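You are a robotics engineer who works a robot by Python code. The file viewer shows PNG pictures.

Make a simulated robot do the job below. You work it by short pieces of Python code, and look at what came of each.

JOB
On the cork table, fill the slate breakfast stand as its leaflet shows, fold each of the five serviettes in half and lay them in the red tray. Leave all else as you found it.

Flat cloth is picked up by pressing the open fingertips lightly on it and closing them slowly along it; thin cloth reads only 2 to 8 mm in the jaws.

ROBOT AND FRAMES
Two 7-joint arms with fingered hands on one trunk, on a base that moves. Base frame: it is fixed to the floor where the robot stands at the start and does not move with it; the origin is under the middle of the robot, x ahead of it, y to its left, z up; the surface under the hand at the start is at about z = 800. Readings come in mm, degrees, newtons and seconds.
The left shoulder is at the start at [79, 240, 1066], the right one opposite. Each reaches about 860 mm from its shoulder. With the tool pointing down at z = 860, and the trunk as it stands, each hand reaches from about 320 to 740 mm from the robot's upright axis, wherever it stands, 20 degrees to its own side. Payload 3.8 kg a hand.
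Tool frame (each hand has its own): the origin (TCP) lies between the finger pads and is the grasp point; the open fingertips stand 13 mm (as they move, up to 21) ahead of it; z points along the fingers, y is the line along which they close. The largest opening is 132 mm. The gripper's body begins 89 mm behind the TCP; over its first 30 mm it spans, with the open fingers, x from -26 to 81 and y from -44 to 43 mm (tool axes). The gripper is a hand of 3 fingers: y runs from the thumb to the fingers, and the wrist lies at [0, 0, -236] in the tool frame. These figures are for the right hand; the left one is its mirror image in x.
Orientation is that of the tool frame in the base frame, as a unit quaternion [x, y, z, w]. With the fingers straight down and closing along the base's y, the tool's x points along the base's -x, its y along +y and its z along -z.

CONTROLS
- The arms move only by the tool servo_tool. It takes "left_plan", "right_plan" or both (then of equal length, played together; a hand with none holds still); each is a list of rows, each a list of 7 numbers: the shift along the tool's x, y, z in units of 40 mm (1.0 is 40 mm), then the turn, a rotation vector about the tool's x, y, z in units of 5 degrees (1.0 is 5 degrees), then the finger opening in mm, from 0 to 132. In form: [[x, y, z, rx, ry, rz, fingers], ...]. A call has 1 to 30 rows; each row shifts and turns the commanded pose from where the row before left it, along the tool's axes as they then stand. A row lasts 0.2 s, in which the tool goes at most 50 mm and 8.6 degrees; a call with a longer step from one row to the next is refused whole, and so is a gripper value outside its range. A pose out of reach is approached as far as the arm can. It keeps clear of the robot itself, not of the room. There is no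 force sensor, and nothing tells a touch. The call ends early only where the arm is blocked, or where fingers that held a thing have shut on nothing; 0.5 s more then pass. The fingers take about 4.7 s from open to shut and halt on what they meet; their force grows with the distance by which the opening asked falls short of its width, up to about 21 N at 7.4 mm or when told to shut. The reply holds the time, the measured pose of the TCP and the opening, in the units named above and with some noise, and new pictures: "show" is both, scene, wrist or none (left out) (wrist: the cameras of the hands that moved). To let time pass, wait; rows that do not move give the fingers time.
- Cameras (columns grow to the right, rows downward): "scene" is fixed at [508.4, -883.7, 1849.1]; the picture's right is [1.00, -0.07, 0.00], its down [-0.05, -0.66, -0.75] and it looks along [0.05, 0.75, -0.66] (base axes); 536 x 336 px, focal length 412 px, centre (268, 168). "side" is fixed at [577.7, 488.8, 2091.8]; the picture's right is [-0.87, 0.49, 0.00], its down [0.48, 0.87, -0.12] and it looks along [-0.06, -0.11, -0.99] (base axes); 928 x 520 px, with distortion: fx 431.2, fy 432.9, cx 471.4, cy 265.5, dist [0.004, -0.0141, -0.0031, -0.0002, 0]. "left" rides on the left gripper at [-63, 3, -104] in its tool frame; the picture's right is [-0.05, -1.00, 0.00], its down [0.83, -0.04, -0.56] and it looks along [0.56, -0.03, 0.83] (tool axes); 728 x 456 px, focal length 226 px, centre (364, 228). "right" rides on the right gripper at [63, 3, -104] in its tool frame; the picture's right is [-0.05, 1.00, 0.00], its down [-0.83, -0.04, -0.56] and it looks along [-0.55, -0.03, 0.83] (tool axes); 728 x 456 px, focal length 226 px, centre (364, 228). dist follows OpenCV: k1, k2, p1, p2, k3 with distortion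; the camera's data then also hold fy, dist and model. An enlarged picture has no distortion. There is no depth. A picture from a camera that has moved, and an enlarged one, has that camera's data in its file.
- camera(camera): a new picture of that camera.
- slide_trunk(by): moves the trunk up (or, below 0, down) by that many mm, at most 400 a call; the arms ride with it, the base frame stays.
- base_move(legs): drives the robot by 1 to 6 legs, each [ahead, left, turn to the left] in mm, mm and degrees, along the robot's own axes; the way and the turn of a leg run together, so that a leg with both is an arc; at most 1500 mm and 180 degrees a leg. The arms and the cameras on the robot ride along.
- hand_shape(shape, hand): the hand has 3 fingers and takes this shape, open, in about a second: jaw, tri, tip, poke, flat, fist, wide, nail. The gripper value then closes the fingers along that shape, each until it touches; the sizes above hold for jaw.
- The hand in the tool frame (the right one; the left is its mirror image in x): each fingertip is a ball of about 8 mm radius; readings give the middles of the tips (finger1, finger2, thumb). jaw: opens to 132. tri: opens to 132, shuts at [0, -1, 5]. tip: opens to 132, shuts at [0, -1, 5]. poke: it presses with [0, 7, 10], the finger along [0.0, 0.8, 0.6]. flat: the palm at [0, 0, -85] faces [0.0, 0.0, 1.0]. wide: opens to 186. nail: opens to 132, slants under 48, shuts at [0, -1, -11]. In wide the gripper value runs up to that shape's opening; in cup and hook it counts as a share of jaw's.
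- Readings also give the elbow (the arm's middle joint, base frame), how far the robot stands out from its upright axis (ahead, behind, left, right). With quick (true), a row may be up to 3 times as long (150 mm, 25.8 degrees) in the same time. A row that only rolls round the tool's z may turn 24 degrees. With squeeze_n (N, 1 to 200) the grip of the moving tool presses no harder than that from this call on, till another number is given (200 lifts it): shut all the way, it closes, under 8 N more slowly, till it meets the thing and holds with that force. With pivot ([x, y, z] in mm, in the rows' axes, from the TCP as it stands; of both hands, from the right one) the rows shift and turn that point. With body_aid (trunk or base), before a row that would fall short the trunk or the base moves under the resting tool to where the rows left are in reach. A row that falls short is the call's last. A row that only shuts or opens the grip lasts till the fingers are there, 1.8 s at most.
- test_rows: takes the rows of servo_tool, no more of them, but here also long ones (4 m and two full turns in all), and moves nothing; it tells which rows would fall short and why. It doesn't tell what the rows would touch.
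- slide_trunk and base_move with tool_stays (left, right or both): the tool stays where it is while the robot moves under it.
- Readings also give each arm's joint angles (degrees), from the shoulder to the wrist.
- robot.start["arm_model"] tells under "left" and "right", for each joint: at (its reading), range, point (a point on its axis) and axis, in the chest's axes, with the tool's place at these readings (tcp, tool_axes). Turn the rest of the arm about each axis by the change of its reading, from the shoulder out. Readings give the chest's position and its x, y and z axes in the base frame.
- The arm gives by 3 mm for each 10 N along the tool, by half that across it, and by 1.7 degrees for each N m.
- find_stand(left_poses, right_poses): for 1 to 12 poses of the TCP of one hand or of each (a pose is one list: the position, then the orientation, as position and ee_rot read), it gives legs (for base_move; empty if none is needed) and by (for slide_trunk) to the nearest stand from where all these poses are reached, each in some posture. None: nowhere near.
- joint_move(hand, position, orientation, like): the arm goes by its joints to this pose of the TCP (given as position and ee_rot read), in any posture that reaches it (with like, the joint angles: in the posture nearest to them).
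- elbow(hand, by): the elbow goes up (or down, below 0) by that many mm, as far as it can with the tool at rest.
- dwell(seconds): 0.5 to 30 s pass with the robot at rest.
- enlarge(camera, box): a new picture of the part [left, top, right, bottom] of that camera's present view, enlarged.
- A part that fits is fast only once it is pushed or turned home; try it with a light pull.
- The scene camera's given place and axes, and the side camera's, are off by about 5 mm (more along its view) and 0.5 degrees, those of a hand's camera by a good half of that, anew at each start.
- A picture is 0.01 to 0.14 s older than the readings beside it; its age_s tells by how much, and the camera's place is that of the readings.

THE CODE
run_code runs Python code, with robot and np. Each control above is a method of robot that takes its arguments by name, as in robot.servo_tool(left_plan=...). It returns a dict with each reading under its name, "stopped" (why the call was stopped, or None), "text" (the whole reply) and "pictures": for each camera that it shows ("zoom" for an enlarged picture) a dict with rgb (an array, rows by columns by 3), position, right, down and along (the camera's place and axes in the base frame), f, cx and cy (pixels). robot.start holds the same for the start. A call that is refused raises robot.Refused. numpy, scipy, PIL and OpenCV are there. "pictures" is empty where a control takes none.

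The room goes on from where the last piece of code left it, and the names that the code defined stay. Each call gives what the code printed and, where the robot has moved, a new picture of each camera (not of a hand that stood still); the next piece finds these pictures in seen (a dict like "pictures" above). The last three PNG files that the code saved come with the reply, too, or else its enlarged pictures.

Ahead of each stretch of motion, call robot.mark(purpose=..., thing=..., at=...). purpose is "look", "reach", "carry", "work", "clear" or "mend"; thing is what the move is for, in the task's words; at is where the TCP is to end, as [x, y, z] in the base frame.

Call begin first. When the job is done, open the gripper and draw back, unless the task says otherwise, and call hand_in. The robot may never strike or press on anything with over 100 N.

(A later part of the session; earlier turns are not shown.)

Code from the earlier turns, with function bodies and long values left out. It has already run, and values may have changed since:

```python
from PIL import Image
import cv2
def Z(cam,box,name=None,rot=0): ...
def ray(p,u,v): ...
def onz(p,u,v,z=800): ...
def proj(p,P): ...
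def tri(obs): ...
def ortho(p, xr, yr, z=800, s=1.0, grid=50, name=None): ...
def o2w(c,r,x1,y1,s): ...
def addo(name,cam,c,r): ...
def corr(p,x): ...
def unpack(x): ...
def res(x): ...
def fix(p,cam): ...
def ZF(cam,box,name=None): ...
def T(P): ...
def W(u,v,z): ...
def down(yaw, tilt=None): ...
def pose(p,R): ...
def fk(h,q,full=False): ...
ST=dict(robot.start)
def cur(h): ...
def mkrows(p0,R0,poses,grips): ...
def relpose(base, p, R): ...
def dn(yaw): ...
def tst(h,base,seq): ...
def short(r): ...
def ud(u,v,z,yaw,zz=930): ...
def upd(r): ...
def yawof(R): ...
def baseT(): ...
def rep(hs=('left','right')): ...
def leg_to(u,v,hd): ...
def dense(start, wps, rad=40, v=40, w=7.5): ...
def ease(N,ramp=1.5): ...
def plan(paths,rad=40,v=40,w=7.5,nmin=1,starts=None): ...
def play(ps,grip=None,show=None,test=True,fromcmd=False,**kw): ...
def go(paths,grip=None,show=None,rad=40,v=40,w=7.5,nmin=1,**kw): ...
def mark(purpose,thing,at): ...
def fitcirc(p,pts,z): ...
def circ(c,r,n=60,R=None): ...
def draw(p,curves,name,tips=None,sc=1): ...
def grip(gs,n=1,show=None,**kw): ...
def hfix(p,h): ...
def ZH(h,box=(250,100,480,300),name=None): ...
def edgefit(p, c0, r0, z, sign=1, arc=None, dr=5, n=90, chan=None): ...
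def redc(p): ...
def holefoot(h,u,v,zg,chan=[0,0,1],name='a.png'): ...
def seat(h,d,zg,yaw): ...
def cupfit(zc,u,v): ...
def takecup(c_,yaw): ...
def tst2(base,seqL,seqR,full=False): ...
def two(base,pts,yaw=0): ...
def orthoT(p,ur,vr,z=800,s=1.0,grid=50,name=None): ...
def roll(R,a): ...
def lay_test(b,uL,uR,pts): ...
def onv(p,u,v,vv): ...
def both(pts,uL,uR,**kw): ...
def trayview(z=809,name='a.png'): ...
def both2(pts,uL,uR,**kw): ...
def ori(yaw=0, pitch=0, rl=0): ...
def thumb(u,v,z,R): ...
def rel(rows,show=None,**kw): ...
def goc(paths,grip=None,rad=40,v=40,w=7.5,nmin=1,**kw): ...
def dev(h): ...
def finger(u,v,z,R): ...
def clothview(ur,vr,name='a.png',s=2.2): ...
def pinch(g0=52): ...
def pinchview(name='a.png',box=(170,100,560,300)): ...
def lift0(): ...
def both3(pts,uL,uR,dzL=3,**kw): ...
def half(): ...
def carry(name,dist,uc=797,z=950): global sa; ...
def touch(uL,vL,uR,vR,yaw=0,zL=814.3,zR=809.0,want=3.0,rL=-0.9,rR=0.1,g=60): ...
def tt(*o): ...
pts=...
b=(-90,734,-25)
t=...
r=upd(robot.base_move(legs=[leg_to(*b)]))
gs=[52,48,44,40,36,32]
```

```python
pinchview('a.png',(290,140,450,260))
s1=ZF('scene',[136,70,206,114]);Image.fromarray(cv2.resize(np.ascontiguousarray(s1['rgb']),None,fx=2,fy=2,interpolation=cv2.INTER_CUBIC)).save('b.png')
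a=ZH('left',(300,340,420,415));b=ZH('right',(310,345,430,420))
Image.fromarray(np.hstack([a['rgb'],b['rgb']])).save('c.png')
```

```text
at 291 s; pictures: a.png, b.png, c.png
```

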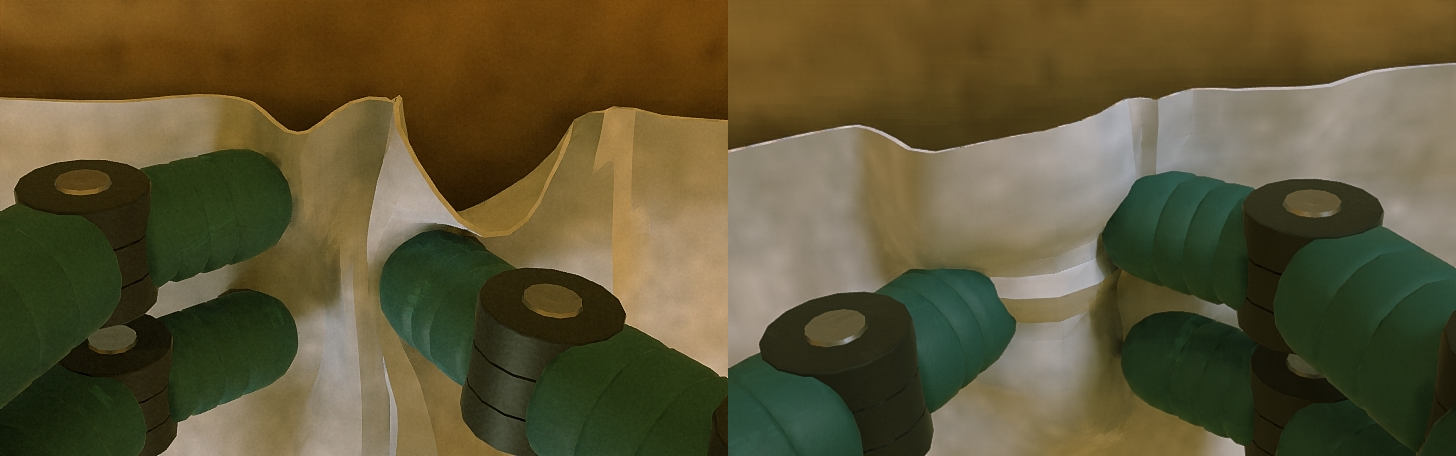

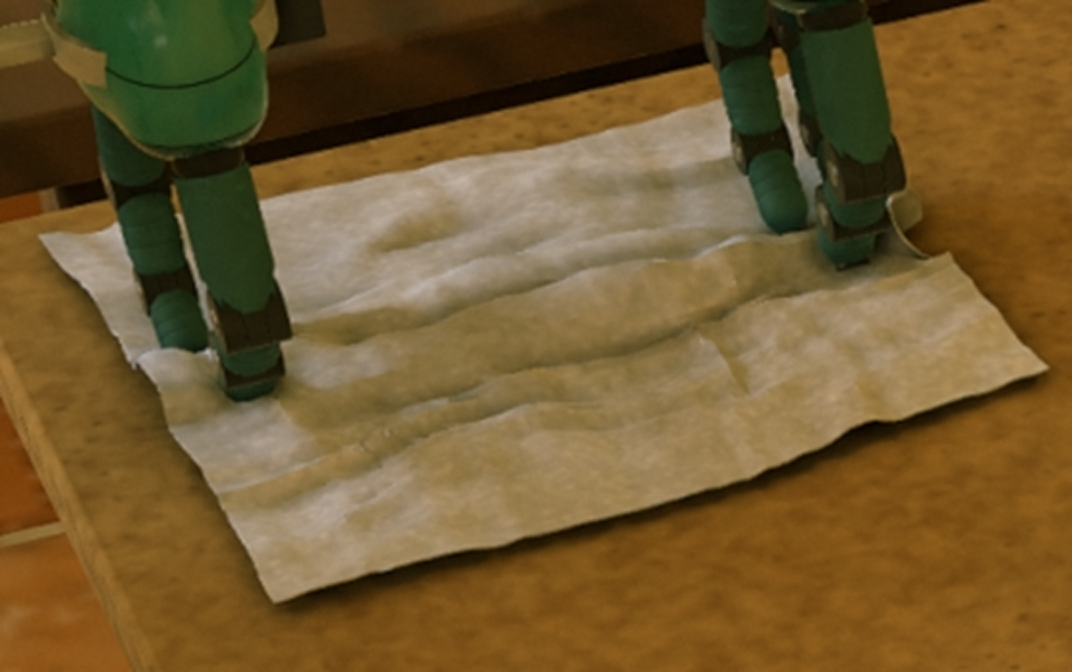

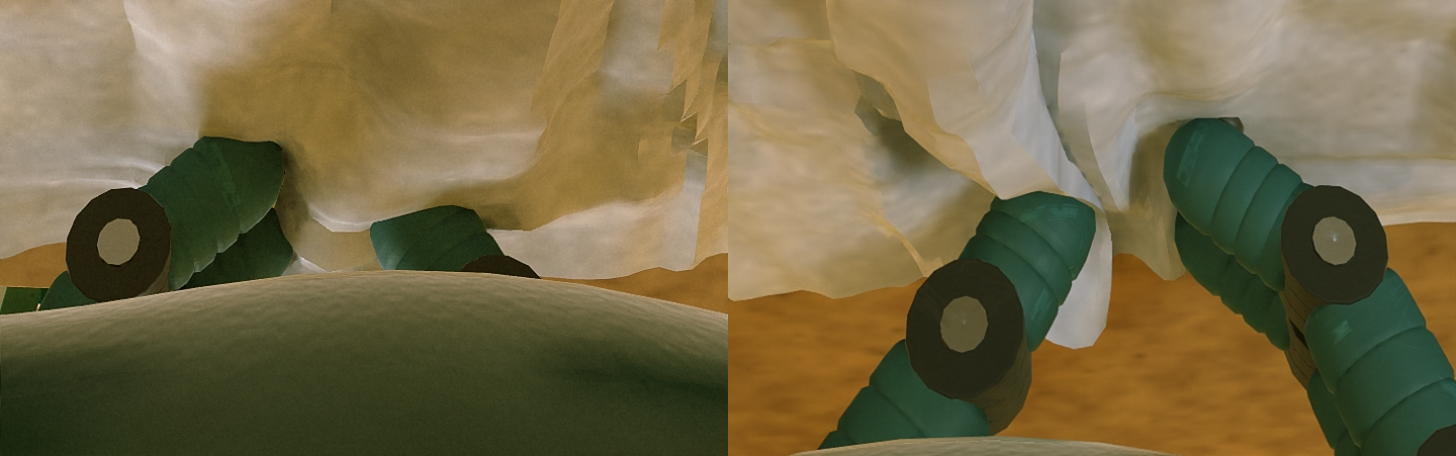

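```python
mark('mend','white serviette',W(384,738,824))
RL,RR=roll(dn(0),-0.7),roll(dn(0),-0.4)
a,b=cur('left')[0],cur('right')[0]
go({'left':[(a+[0,0,14],RL,7),(W(578,734,836),RL,7)],'right':[(b+[0,0,10],RR,7),(W(384,738,824),RR,7)]},grip={h:[24,26,32,40,48,54] for h in('left','right')},rad=5,nmin=6)
rep()
pinchview('a.png',(250,120,490,280));clothview((330,630),(575,885),'b.png')
s1=ZF('scene',[136,70,206,114]);Image.fromarray(cv2.resize(np.ascontiguousarray(s1['rgb']),None,fx=2,fy=2,interpolation=cv2.INTER_CUBIC)).save('c.png')
```

```text
left T [577.8 733.4 833.6] yaw -0.2 zdir [-0.005, 0.017, -1.0] open 53.0 q [99.0, 63.0, -66.0, 75.0, -92.0, 91.0, -31.0] tips [[-12.0, 33.4, 5.0], [12.2, 34.0, 4.8], [-0.4, -35.2, 3.9]]
right T [384.9 737.4 822.1] yaw -0.4 zdir [-0.003, 0.007, -1.0] open 53.2 q [135.0, 4.0, -101.0, 63.0, 117.0, -70.0, -34.0] tips [[12.1, 34.5, 5.0], [-11.7, 35.1, 5.0], [-0.8, -36.1, 3.6]]
base [-93.3 731.4 -24.6] t 292.2 chest [-325.2, 636.6, 1077.6]
at 292 s; pictures: scene, right, left, side, a.png, b.png, c.png
```

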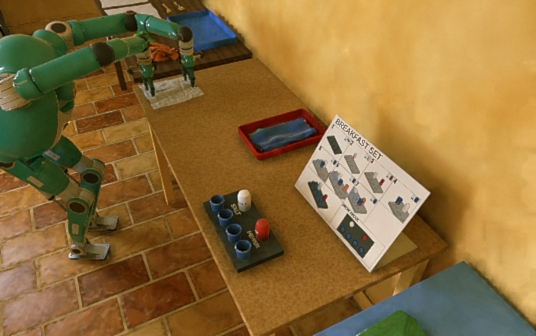

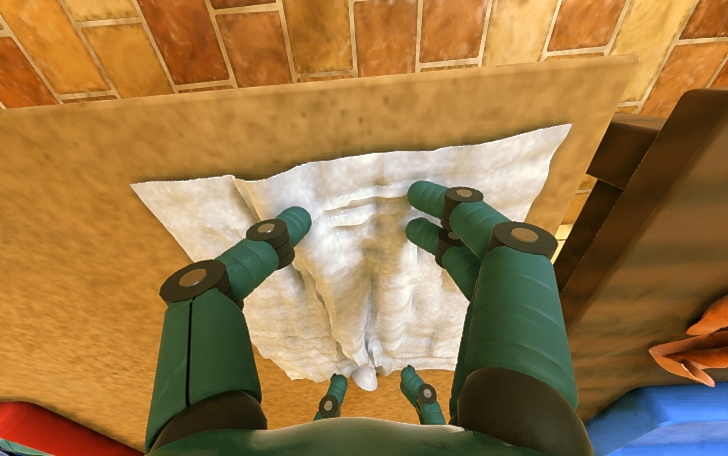

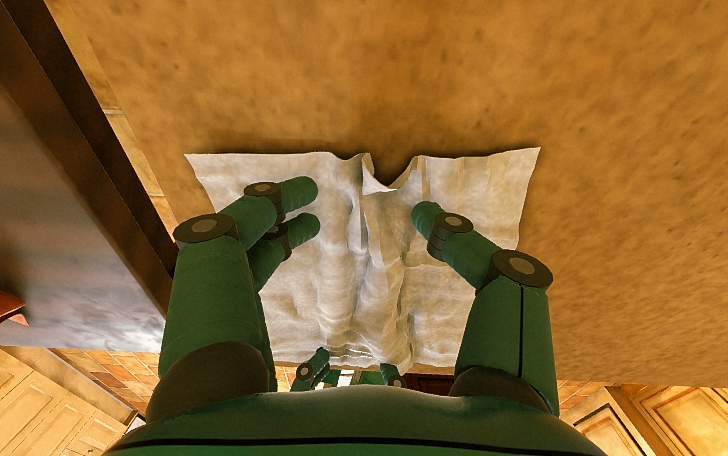

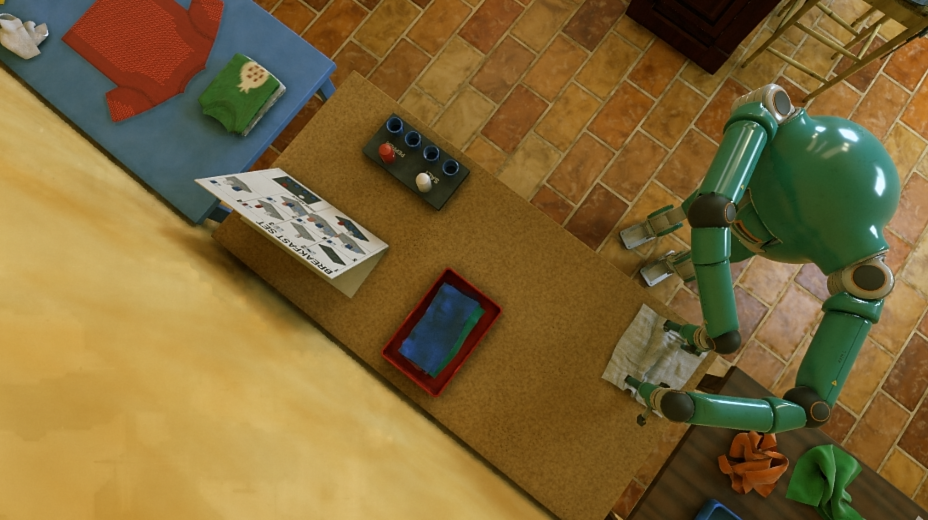

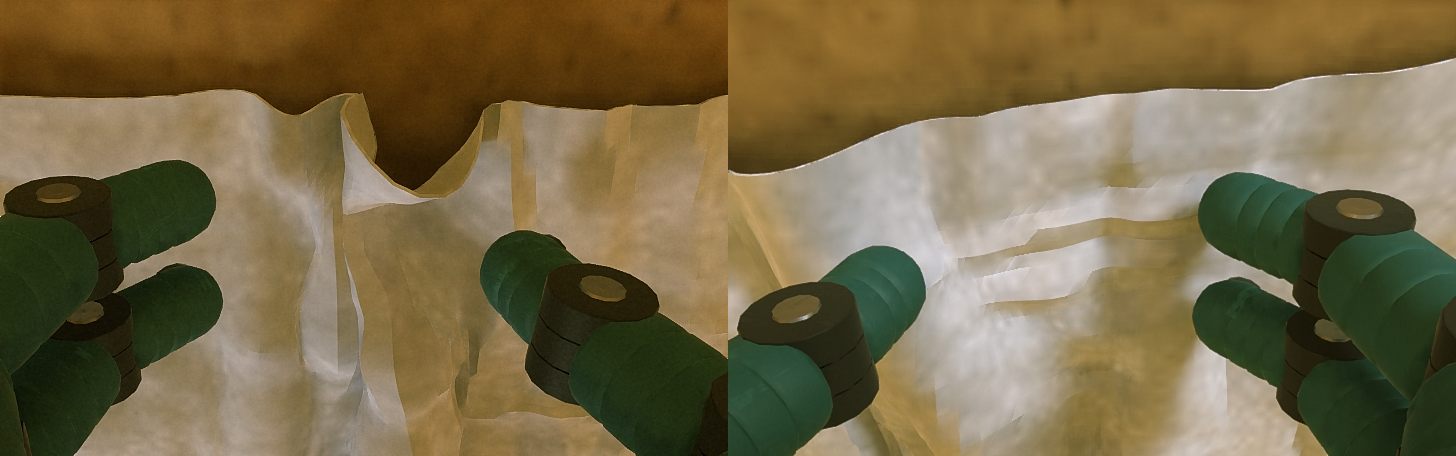

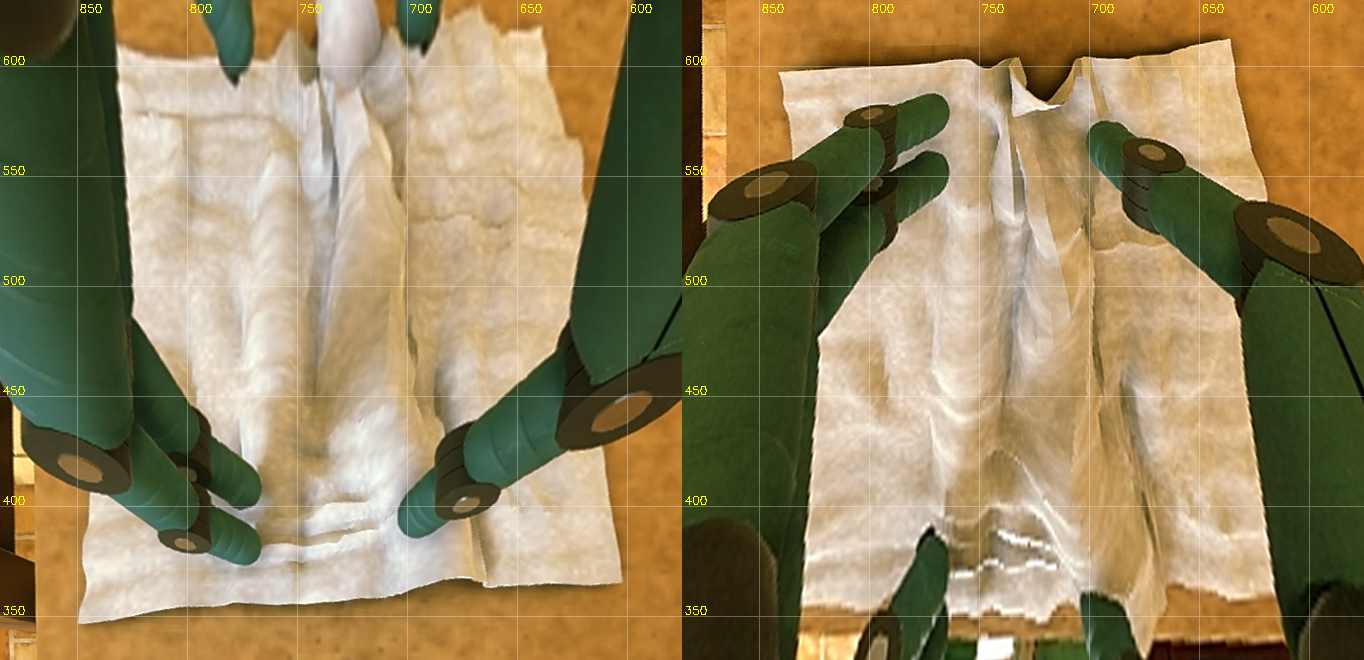

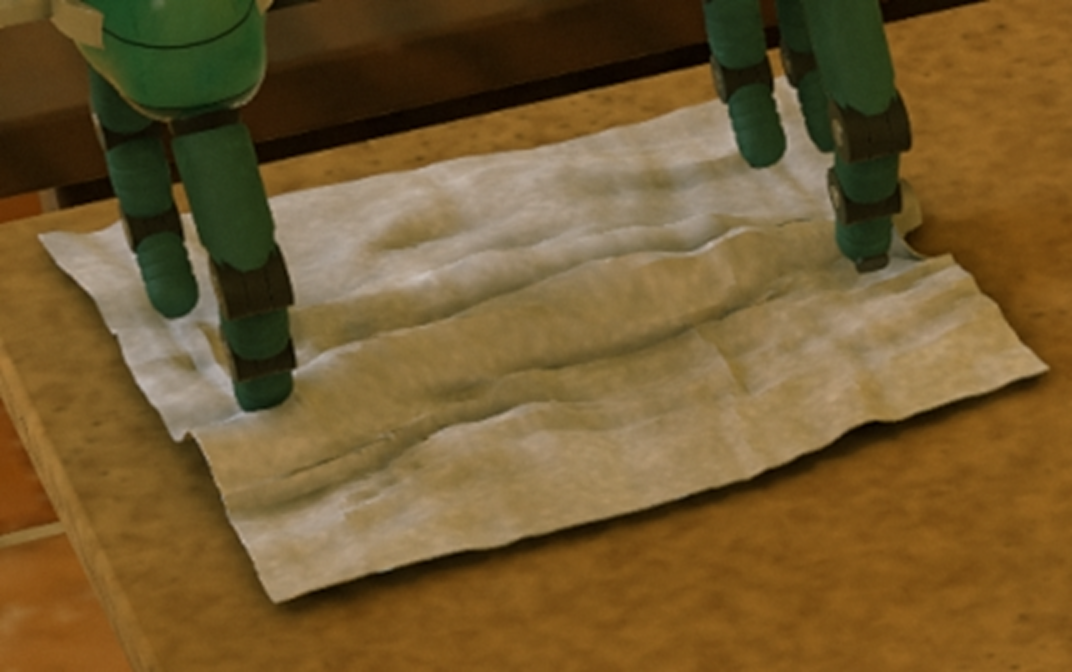

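```python
mark('mend','white serviette',W(578,737,816))
go({'left':[(W(578,737,826),RL,7),(W(578,737,815.7),RL,5)]},grip={'left':[50]},rad=4)
print(dev('left'))
rel({'left':[[0,0,0,-0.02,0,0,g] for g in (47,44,41,38,35,32,29,26,23)]},squeeze_n=20);rep();print(dev('left'))
pinchview('a.png',(250,120,490,280));clothview((330,630),(575,885),'b.png')
s1=ZF('scene',[136,70,206,114]);Image.fromarray(cv2.resize(np.ascontiguousarray(s1['rgb']),None,fx=2,fy=2,interpolation=cv2.INTER_CUBIC)).save('c.png')
```

```text
[-0.1  0.2  1.3]
left T [577.6 737.5 816.5] yaw -0.1 zdir [0.003, 0.014, -1.0] open 21.0 q [97.0, 63.0, -66.0, 76.0, -93.0, 89.0, -31.0] tips [[-11.9, 18.2, 3.5], [13.0, 17.3, 4.1], [-0.2, -14.8, 3.2]]
right T [384.9 737.3 822.1] yaw -0.4 zdir [-0.003, 0.007, -1.0] open 53.4 q [135.0, 4.0, -101.0, 63.0, 117.0, -70.0, -34.0] tips [[12.6, 35.2, 4.9], [-11.7, 35.1, 5.0], [-0.8, -36.1, 3.6]]
base [-93.3 731.4 -24.6] t 296.7 chest [-325.3, 636.6, 1077.6]
[-0.4  0.5  0.8]
at 297 s; pictures: scene, left, side, a.png, b.png, c.png
```

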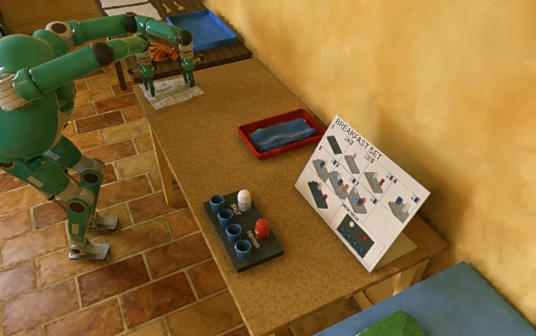

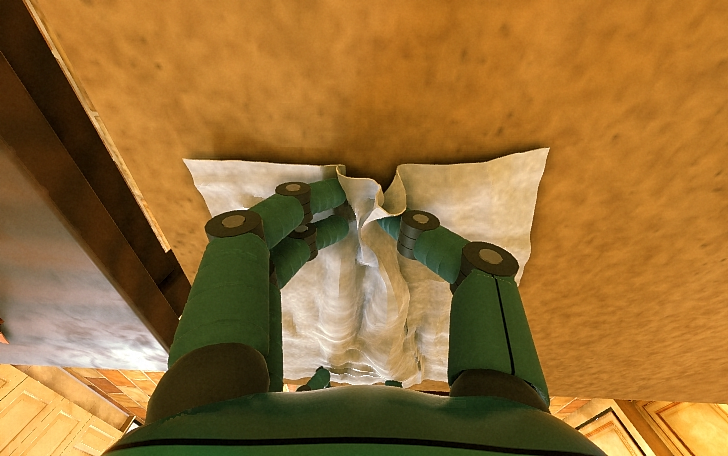

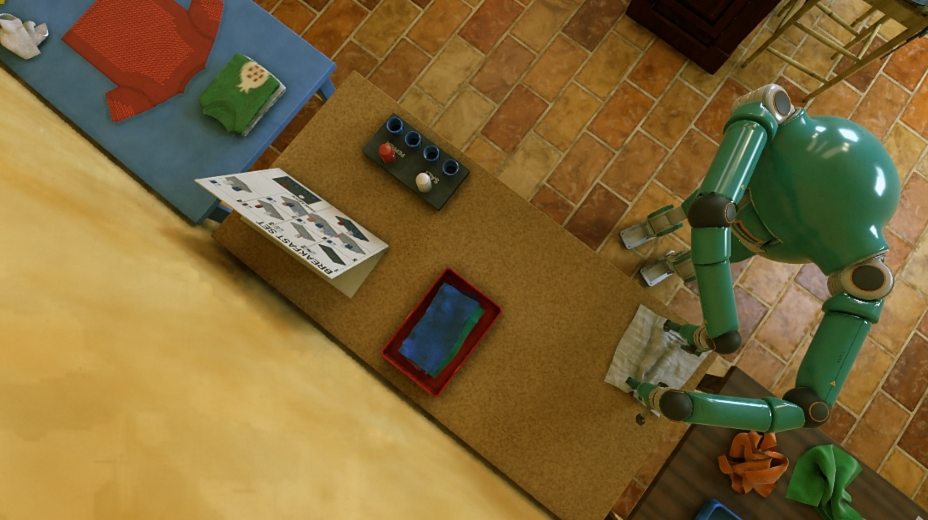

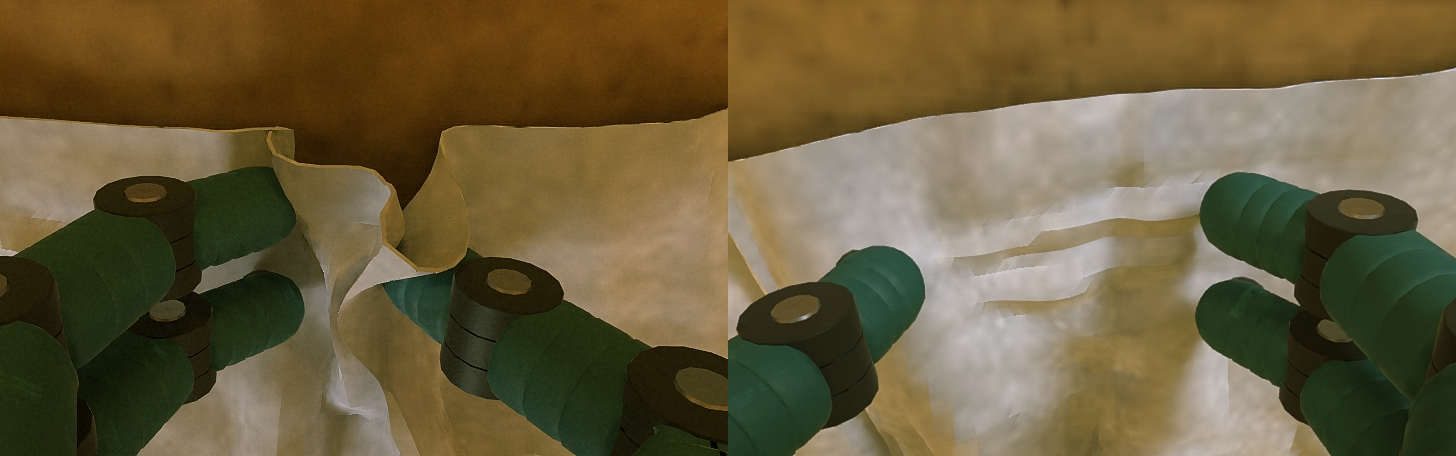

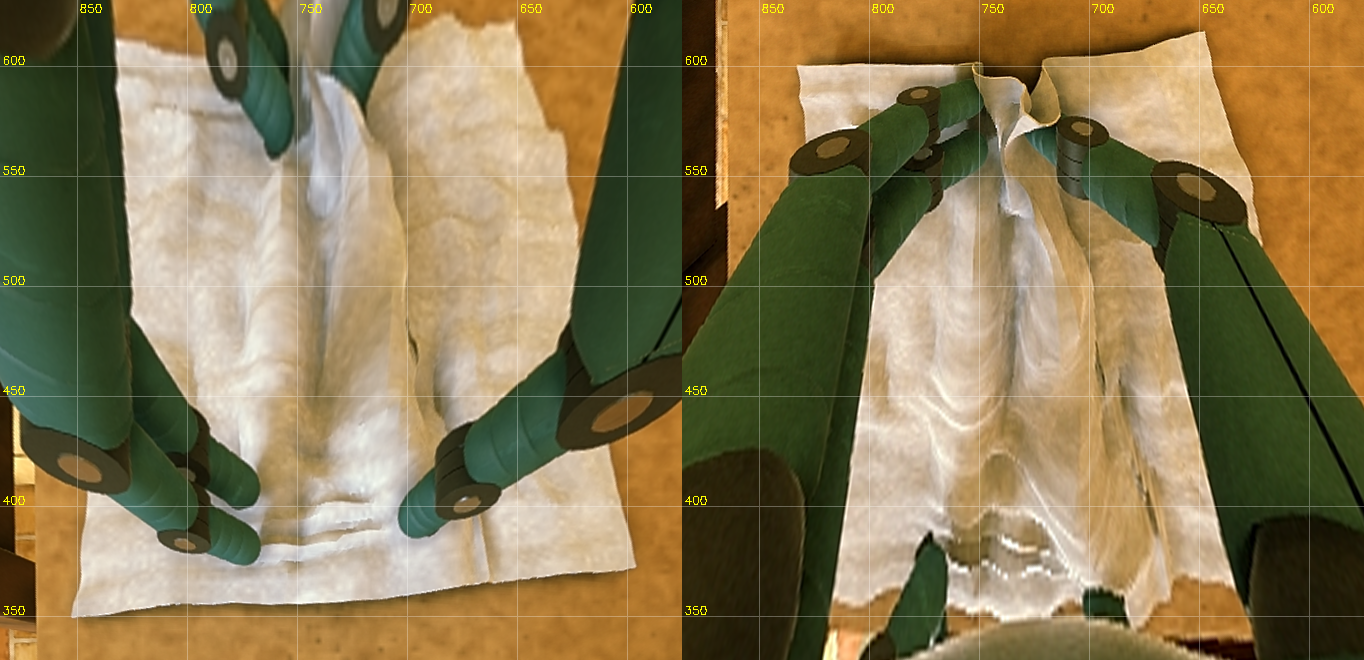

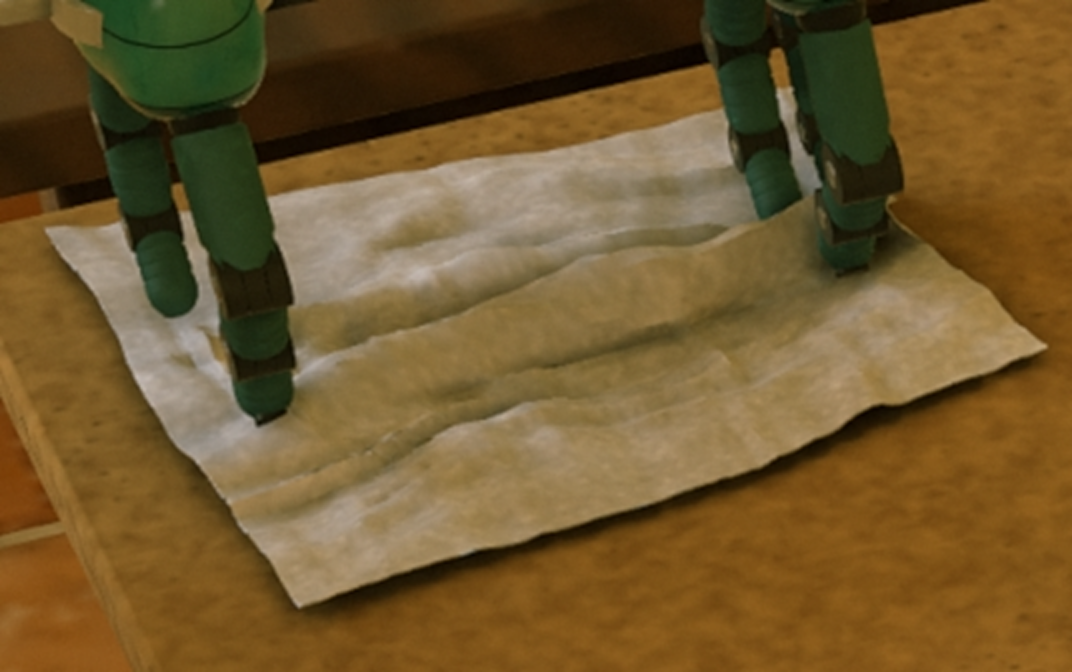

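```python
mark('mend','white serviette',W(390,729,808))
go({'right':[(W(390,729,819),RR,7),(W(390,729,808.4),RR,5)]},grip={'right':[53]},rad=4)
print(dev('right'))
rel({'right':[[0,0,0,-0.02,0,0,g] for g in (50,47,44,41,38,35,32,29,26)]},squeeze_n=20);rep();print(dev('right'))
pinchview('a.png',(250,120,490,280));clothview((330,630),(575,885),'b.png')
s1=ZF('scene',[136,70,206,114]);Image.fromarray(cv2.resize(np.ascontiguousarray(s1['rgb']),None,fx=2,fy=2,interpolation=cv2.INTER_CUBIC)).save('c.png')
```

```text
[-0.5 -0.5  2.4]
left T [577.8 737.4 817.1] yaw -0.2 zdir [0.003, 0.014, -1.0] open 18.4 q [97.0, 63.0, -66.0, 76.0, -93.0, 89.0, -31.0] tips [[-11.8, 18.7, 4.4], [12.1, 17.4, 4.9], [-0.5, -17.2, 4.1]]
right T [389.3 729.1 810.3] yaw 0.2 zdir [-0.002, 0.011, -1.0] open 23.6 q [133.0, 4.0, -101.0, 63.0, 116.0, -69.0, -35.0] tips [[12.6, 21.6, 4.9], [-12.0, 19.3, 5.2], [0.3, -16.2, 3.1]]
base [-93.3 731.4 -24.6] t 301.6 chest [-325.6, 636.5, 1077.7]
[-0.7  0.1  1.9]
at 302 s; pictures: scene, right, side, a.png, b.png, c.png
```

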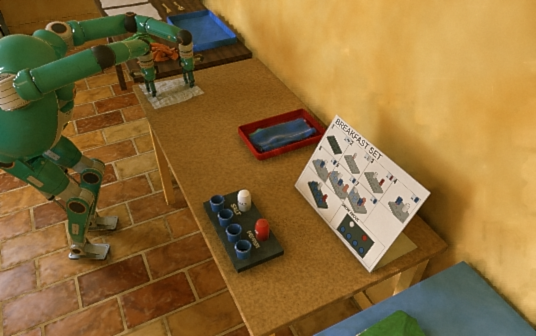

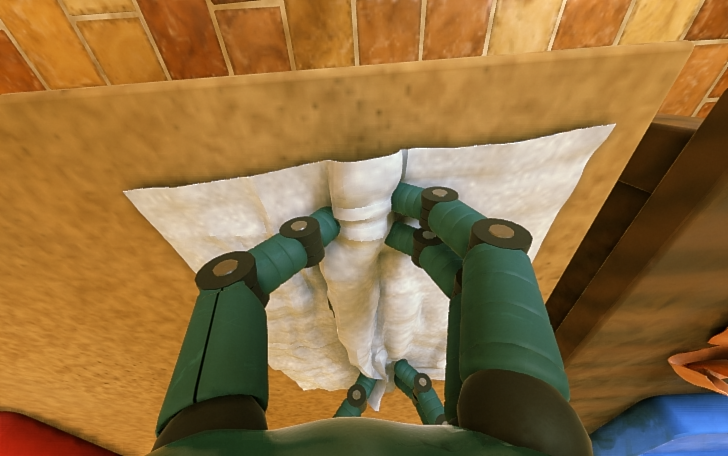

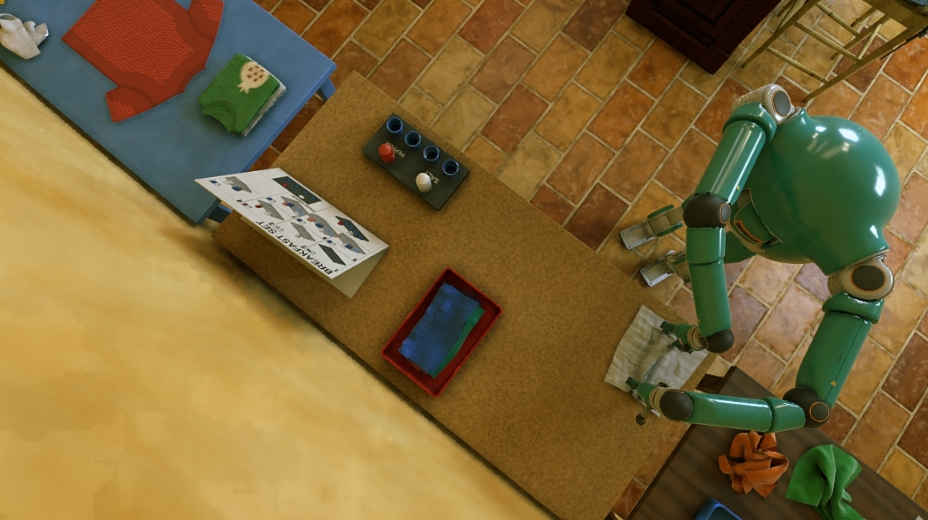

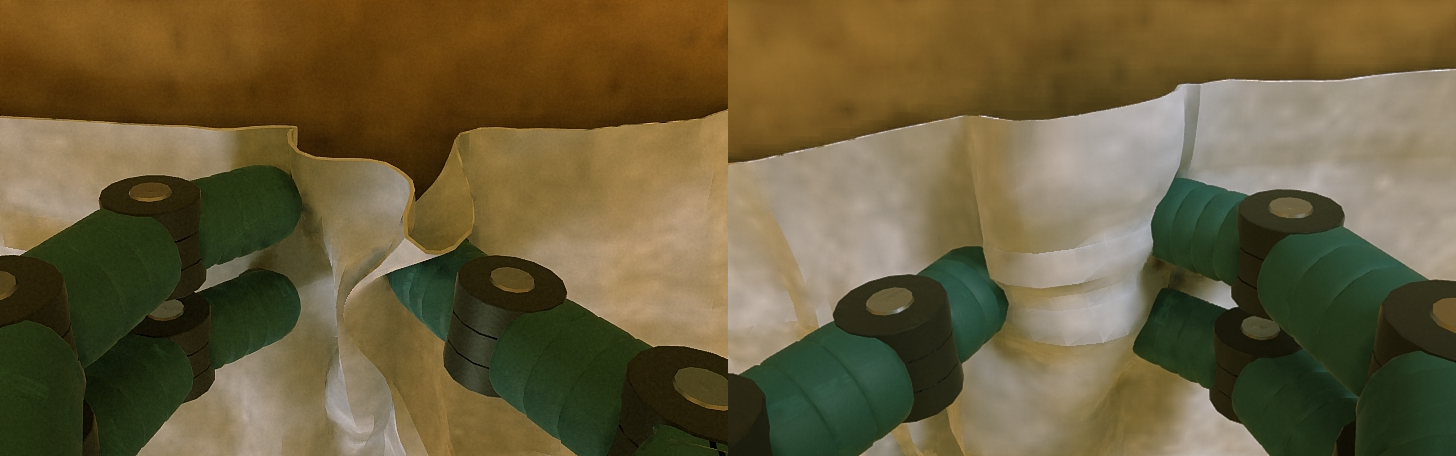

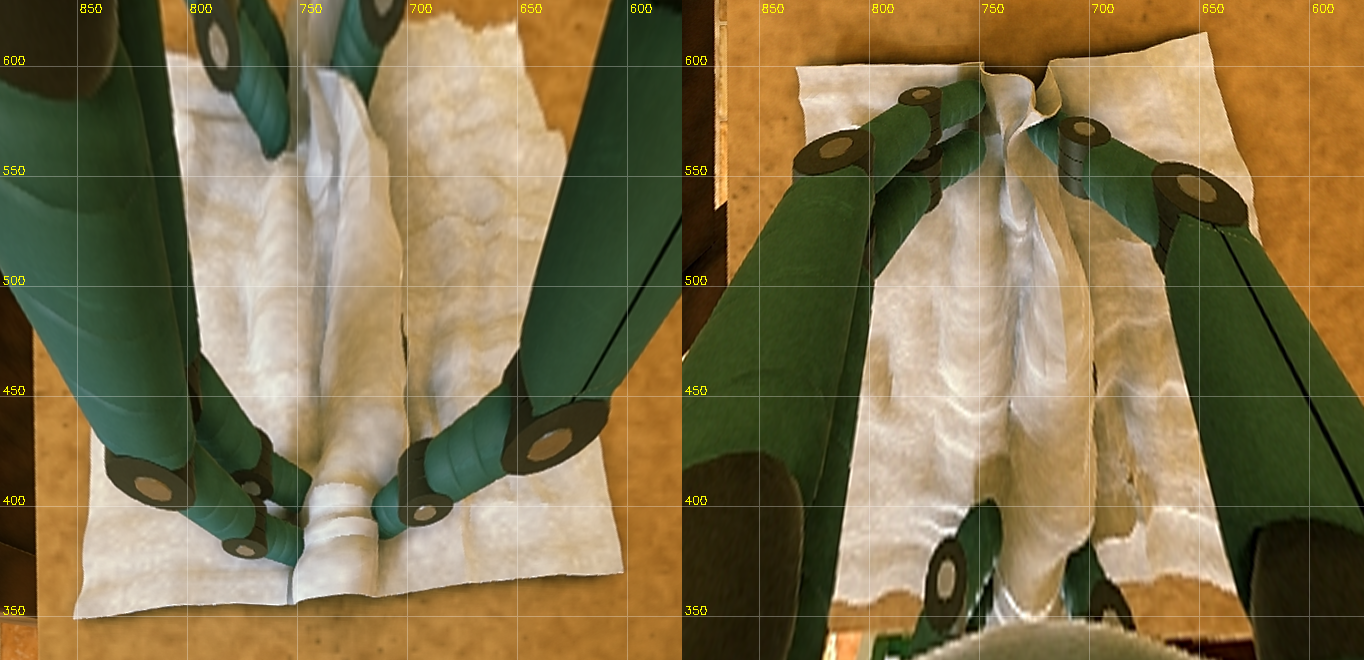

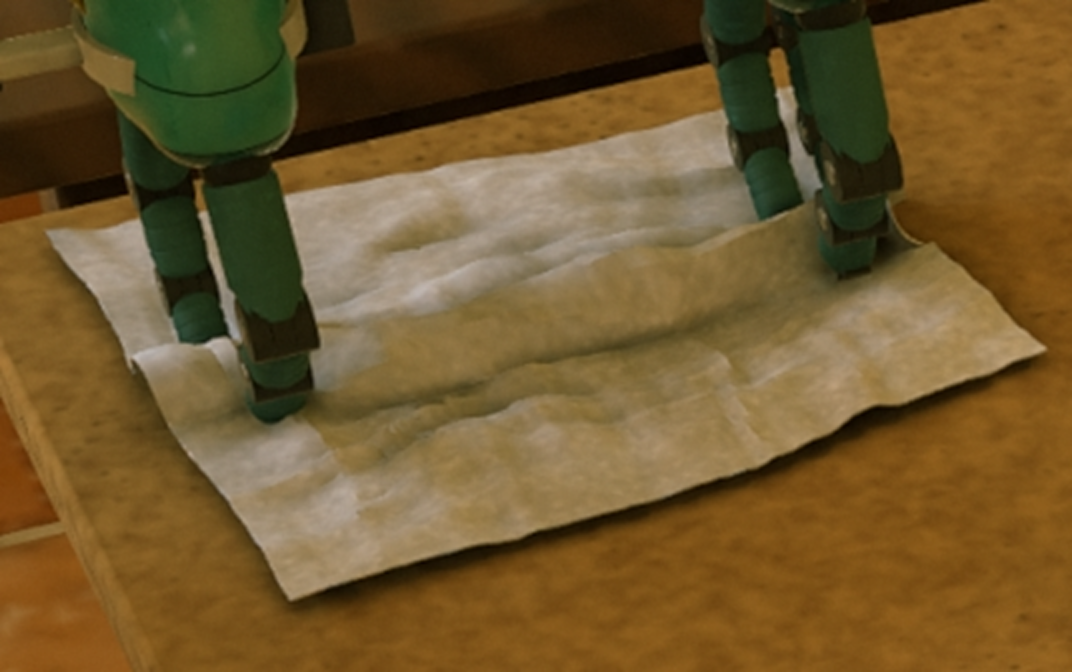

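```python
mark('work','white serviette',W(390,729,842))
rel({'left':[[0,0,0,0,0,0,g] for g in (23,19,16,13,10,7,4,0)],'right':[[0,0,0,0,0,0,g] for g in (22,19,16,13,10,7,4,0)]},squeeze_n=20);rep()
pinchview('c.png',(250,120,490,280))
if ST['left_opening']>1 and ST['right_opening']>1:
    lift0();rep()
pinchview('a.png');s1=ZF('scene',[136,66,206,110]);Image.fromarray(cv2.resize(np.ascontiguousarray(s1['rgb']),None,fx=2,fy=2,interpolation=cv2.INTER_CUBIC)).save('b.png')
```

```text
left T [577.5 737.  816.3] yaw -0.2 zdir [0.001, 0.014, -1.0] open 6.4 q [97.0, 63.0, -66.0, 76.0, -93.0, 89.0, -31.0] tips [[-11.8, 6.3, 2.9], [11.4, 7.4, 3.6], [-0.1, -5.1, 0.2]]
right T [389.9 728.6 809.4] yaw 0.2 zdir [-0.0, 0.008, -1.0] open 6.4 q [133.0, 4.0, -101.0, 63.0, 115.0, -69.0, -35.0] tips [[11.7, 9.6, 3.0], [-11.5, 8.4, 3.0], [0.0, -3.5, 1.3]]
base [-93.3 731.4 -24.6] t 303.9 chest [-325.3, 636.5, 1077.7]
open 6.4 5.6 [[-11.8, 6.3, 2.9], [11.4, 7.4, 3.6], [-0.1, -5.1, 0.2]] [[11.7, 9.6, 3.0], [-12.0, 6.7, 3.1], [0.0, -3.5, 1.3]]
left T [577.8 736.3 849.1] yaw -0.2 zdir [0.003, 0.014, -1.0] open 6.4 q [100.0, 64.0, -65.0, 76.0, -91.0, 92.0, -31.0] tips [[-11.8, 6.3, 2.9], [11.4, 7.4, 3.6], [-0.1, -5.1, 0.2]]
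right T [389.9 728.2 841.9] yaw 0.2 zdir [-0.0, 0.008, -1.0] open 5.6 q [136.0, 6.0, -100.0, 63.0, 118.0, -71.0, -35.0] tips [[11.7, 9.6, 3.0], [-12.0, 6.7, 3.1], [0.0, -3.5, 1.3]]
base [-93.4 731.3 -24.6] t 305.4 chest [-325.6, 636.3, 1079.0]
at 305 s; pictures: scene, right, left, side, c.png, a.png, b.png
```

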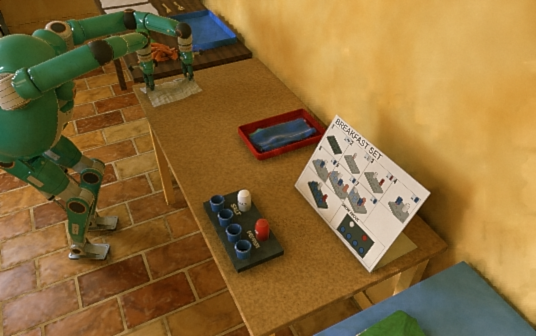

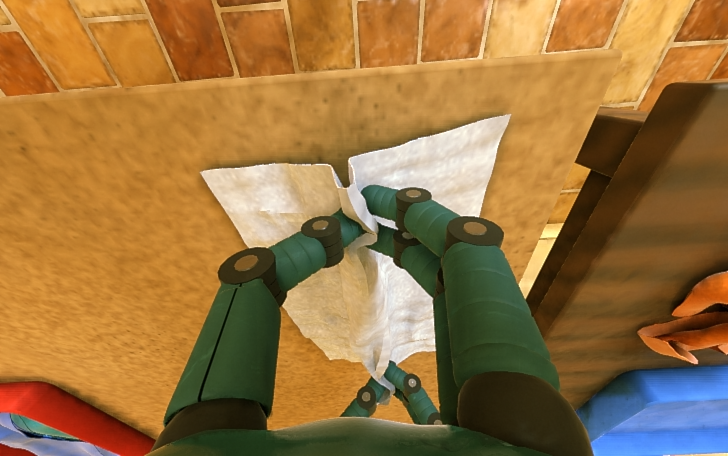

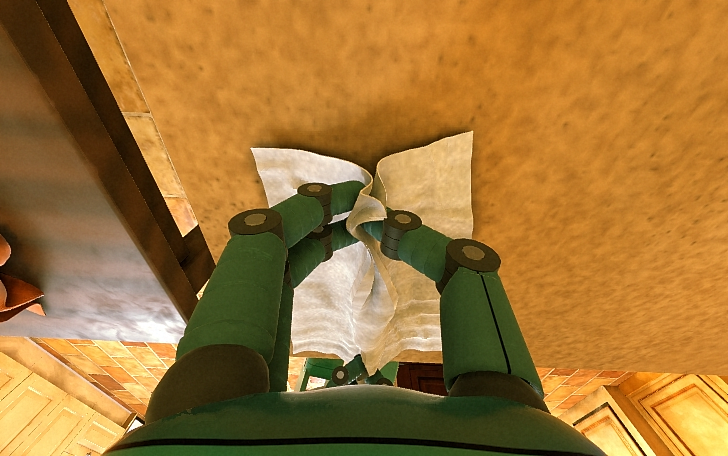

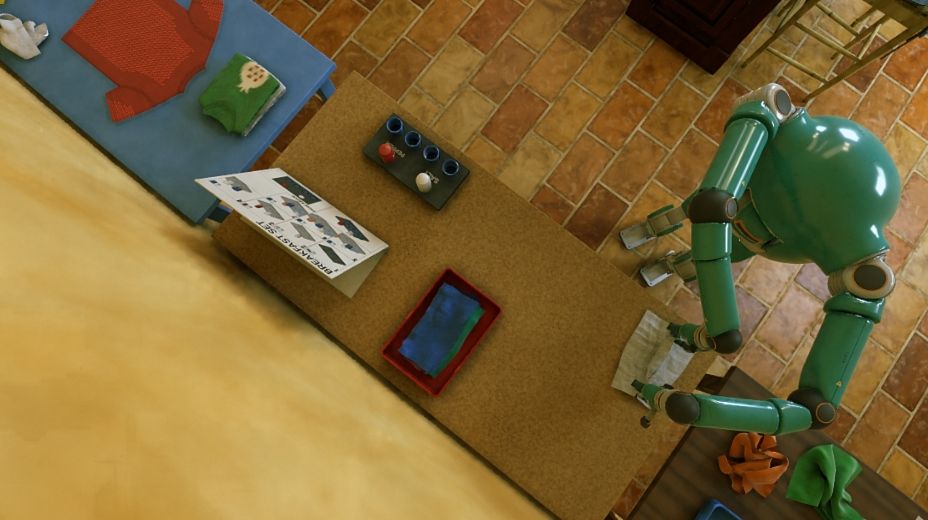

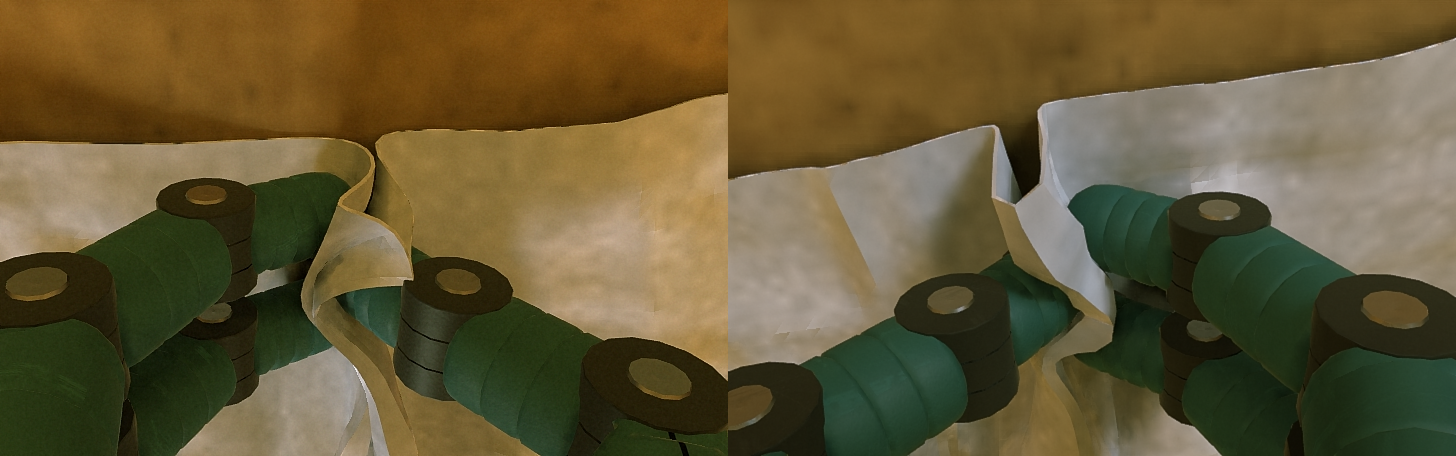

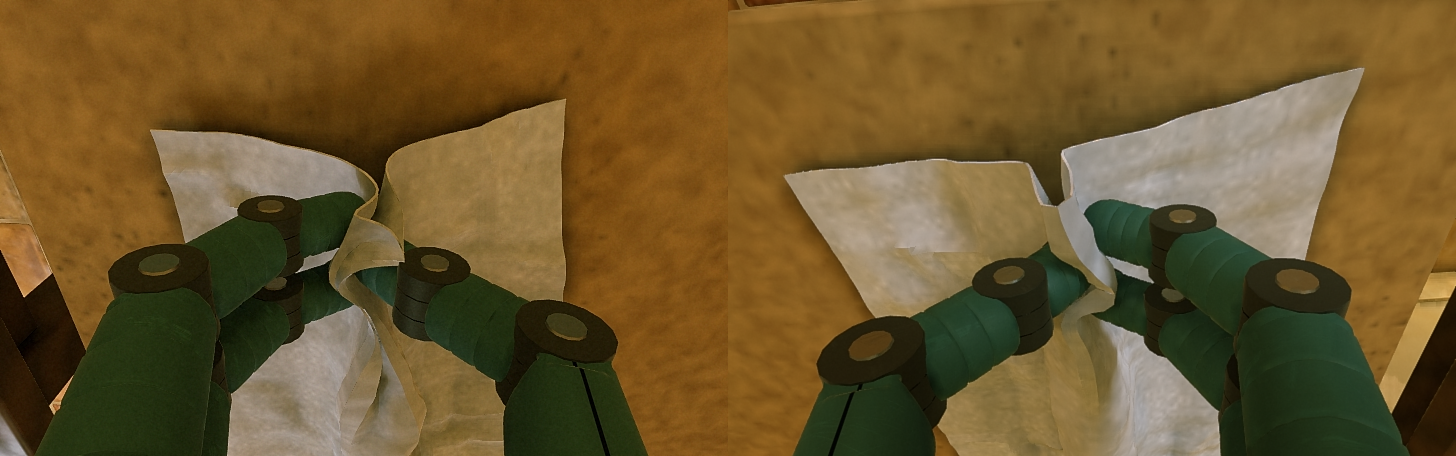

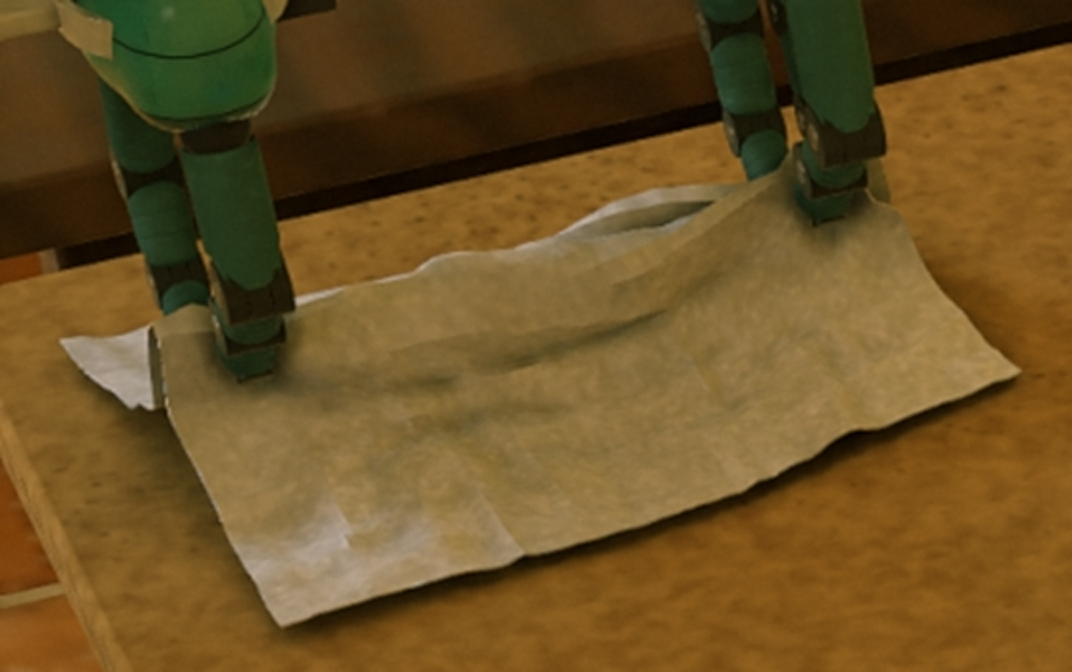

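```python
carry('white serviette',188,uc=797,z=955)
sa=ZF('scene',[235,70,315,130]);
Image.fromarray(cv2.resize(np.ascontiguousarray(sa['rgb']),None,fx=2,fy=2,interpolation=cv2.INTER_CUBIC)).save('a.png')
```

```text
6.4 5.6
left T [890.8 338.9 958.4] yaw 1.3 zdir [-0.003, 0.139, -0.99] open 6.4 q [114.0, 65.0, -71.0, 66.0, -89.0, 106.0, -38.0] tips [[-11.8, 6.3, 2.9], [11.4, 7.4, 3.6], [-0.1, -5.1, 0.2]]
right T [702.6 335.5 955.4] yaw 0.5 zdir [0.001, 0.142, -0.99] open 5.6 q [142.0, 2.0, -90.0, 47.0, 124.0, -81.0, -43.0] tips [[11.7, 9.6, 3.0], [-12.0, 6.7, 3.1], [0.0, -3.5, 1.3]]
base [199.5 281.6 -24.6] t 310.7 chest [112.4, 338.4, 1079.4]
at 311 s; pictures: scene, right, left, side, b.png, a.png
```

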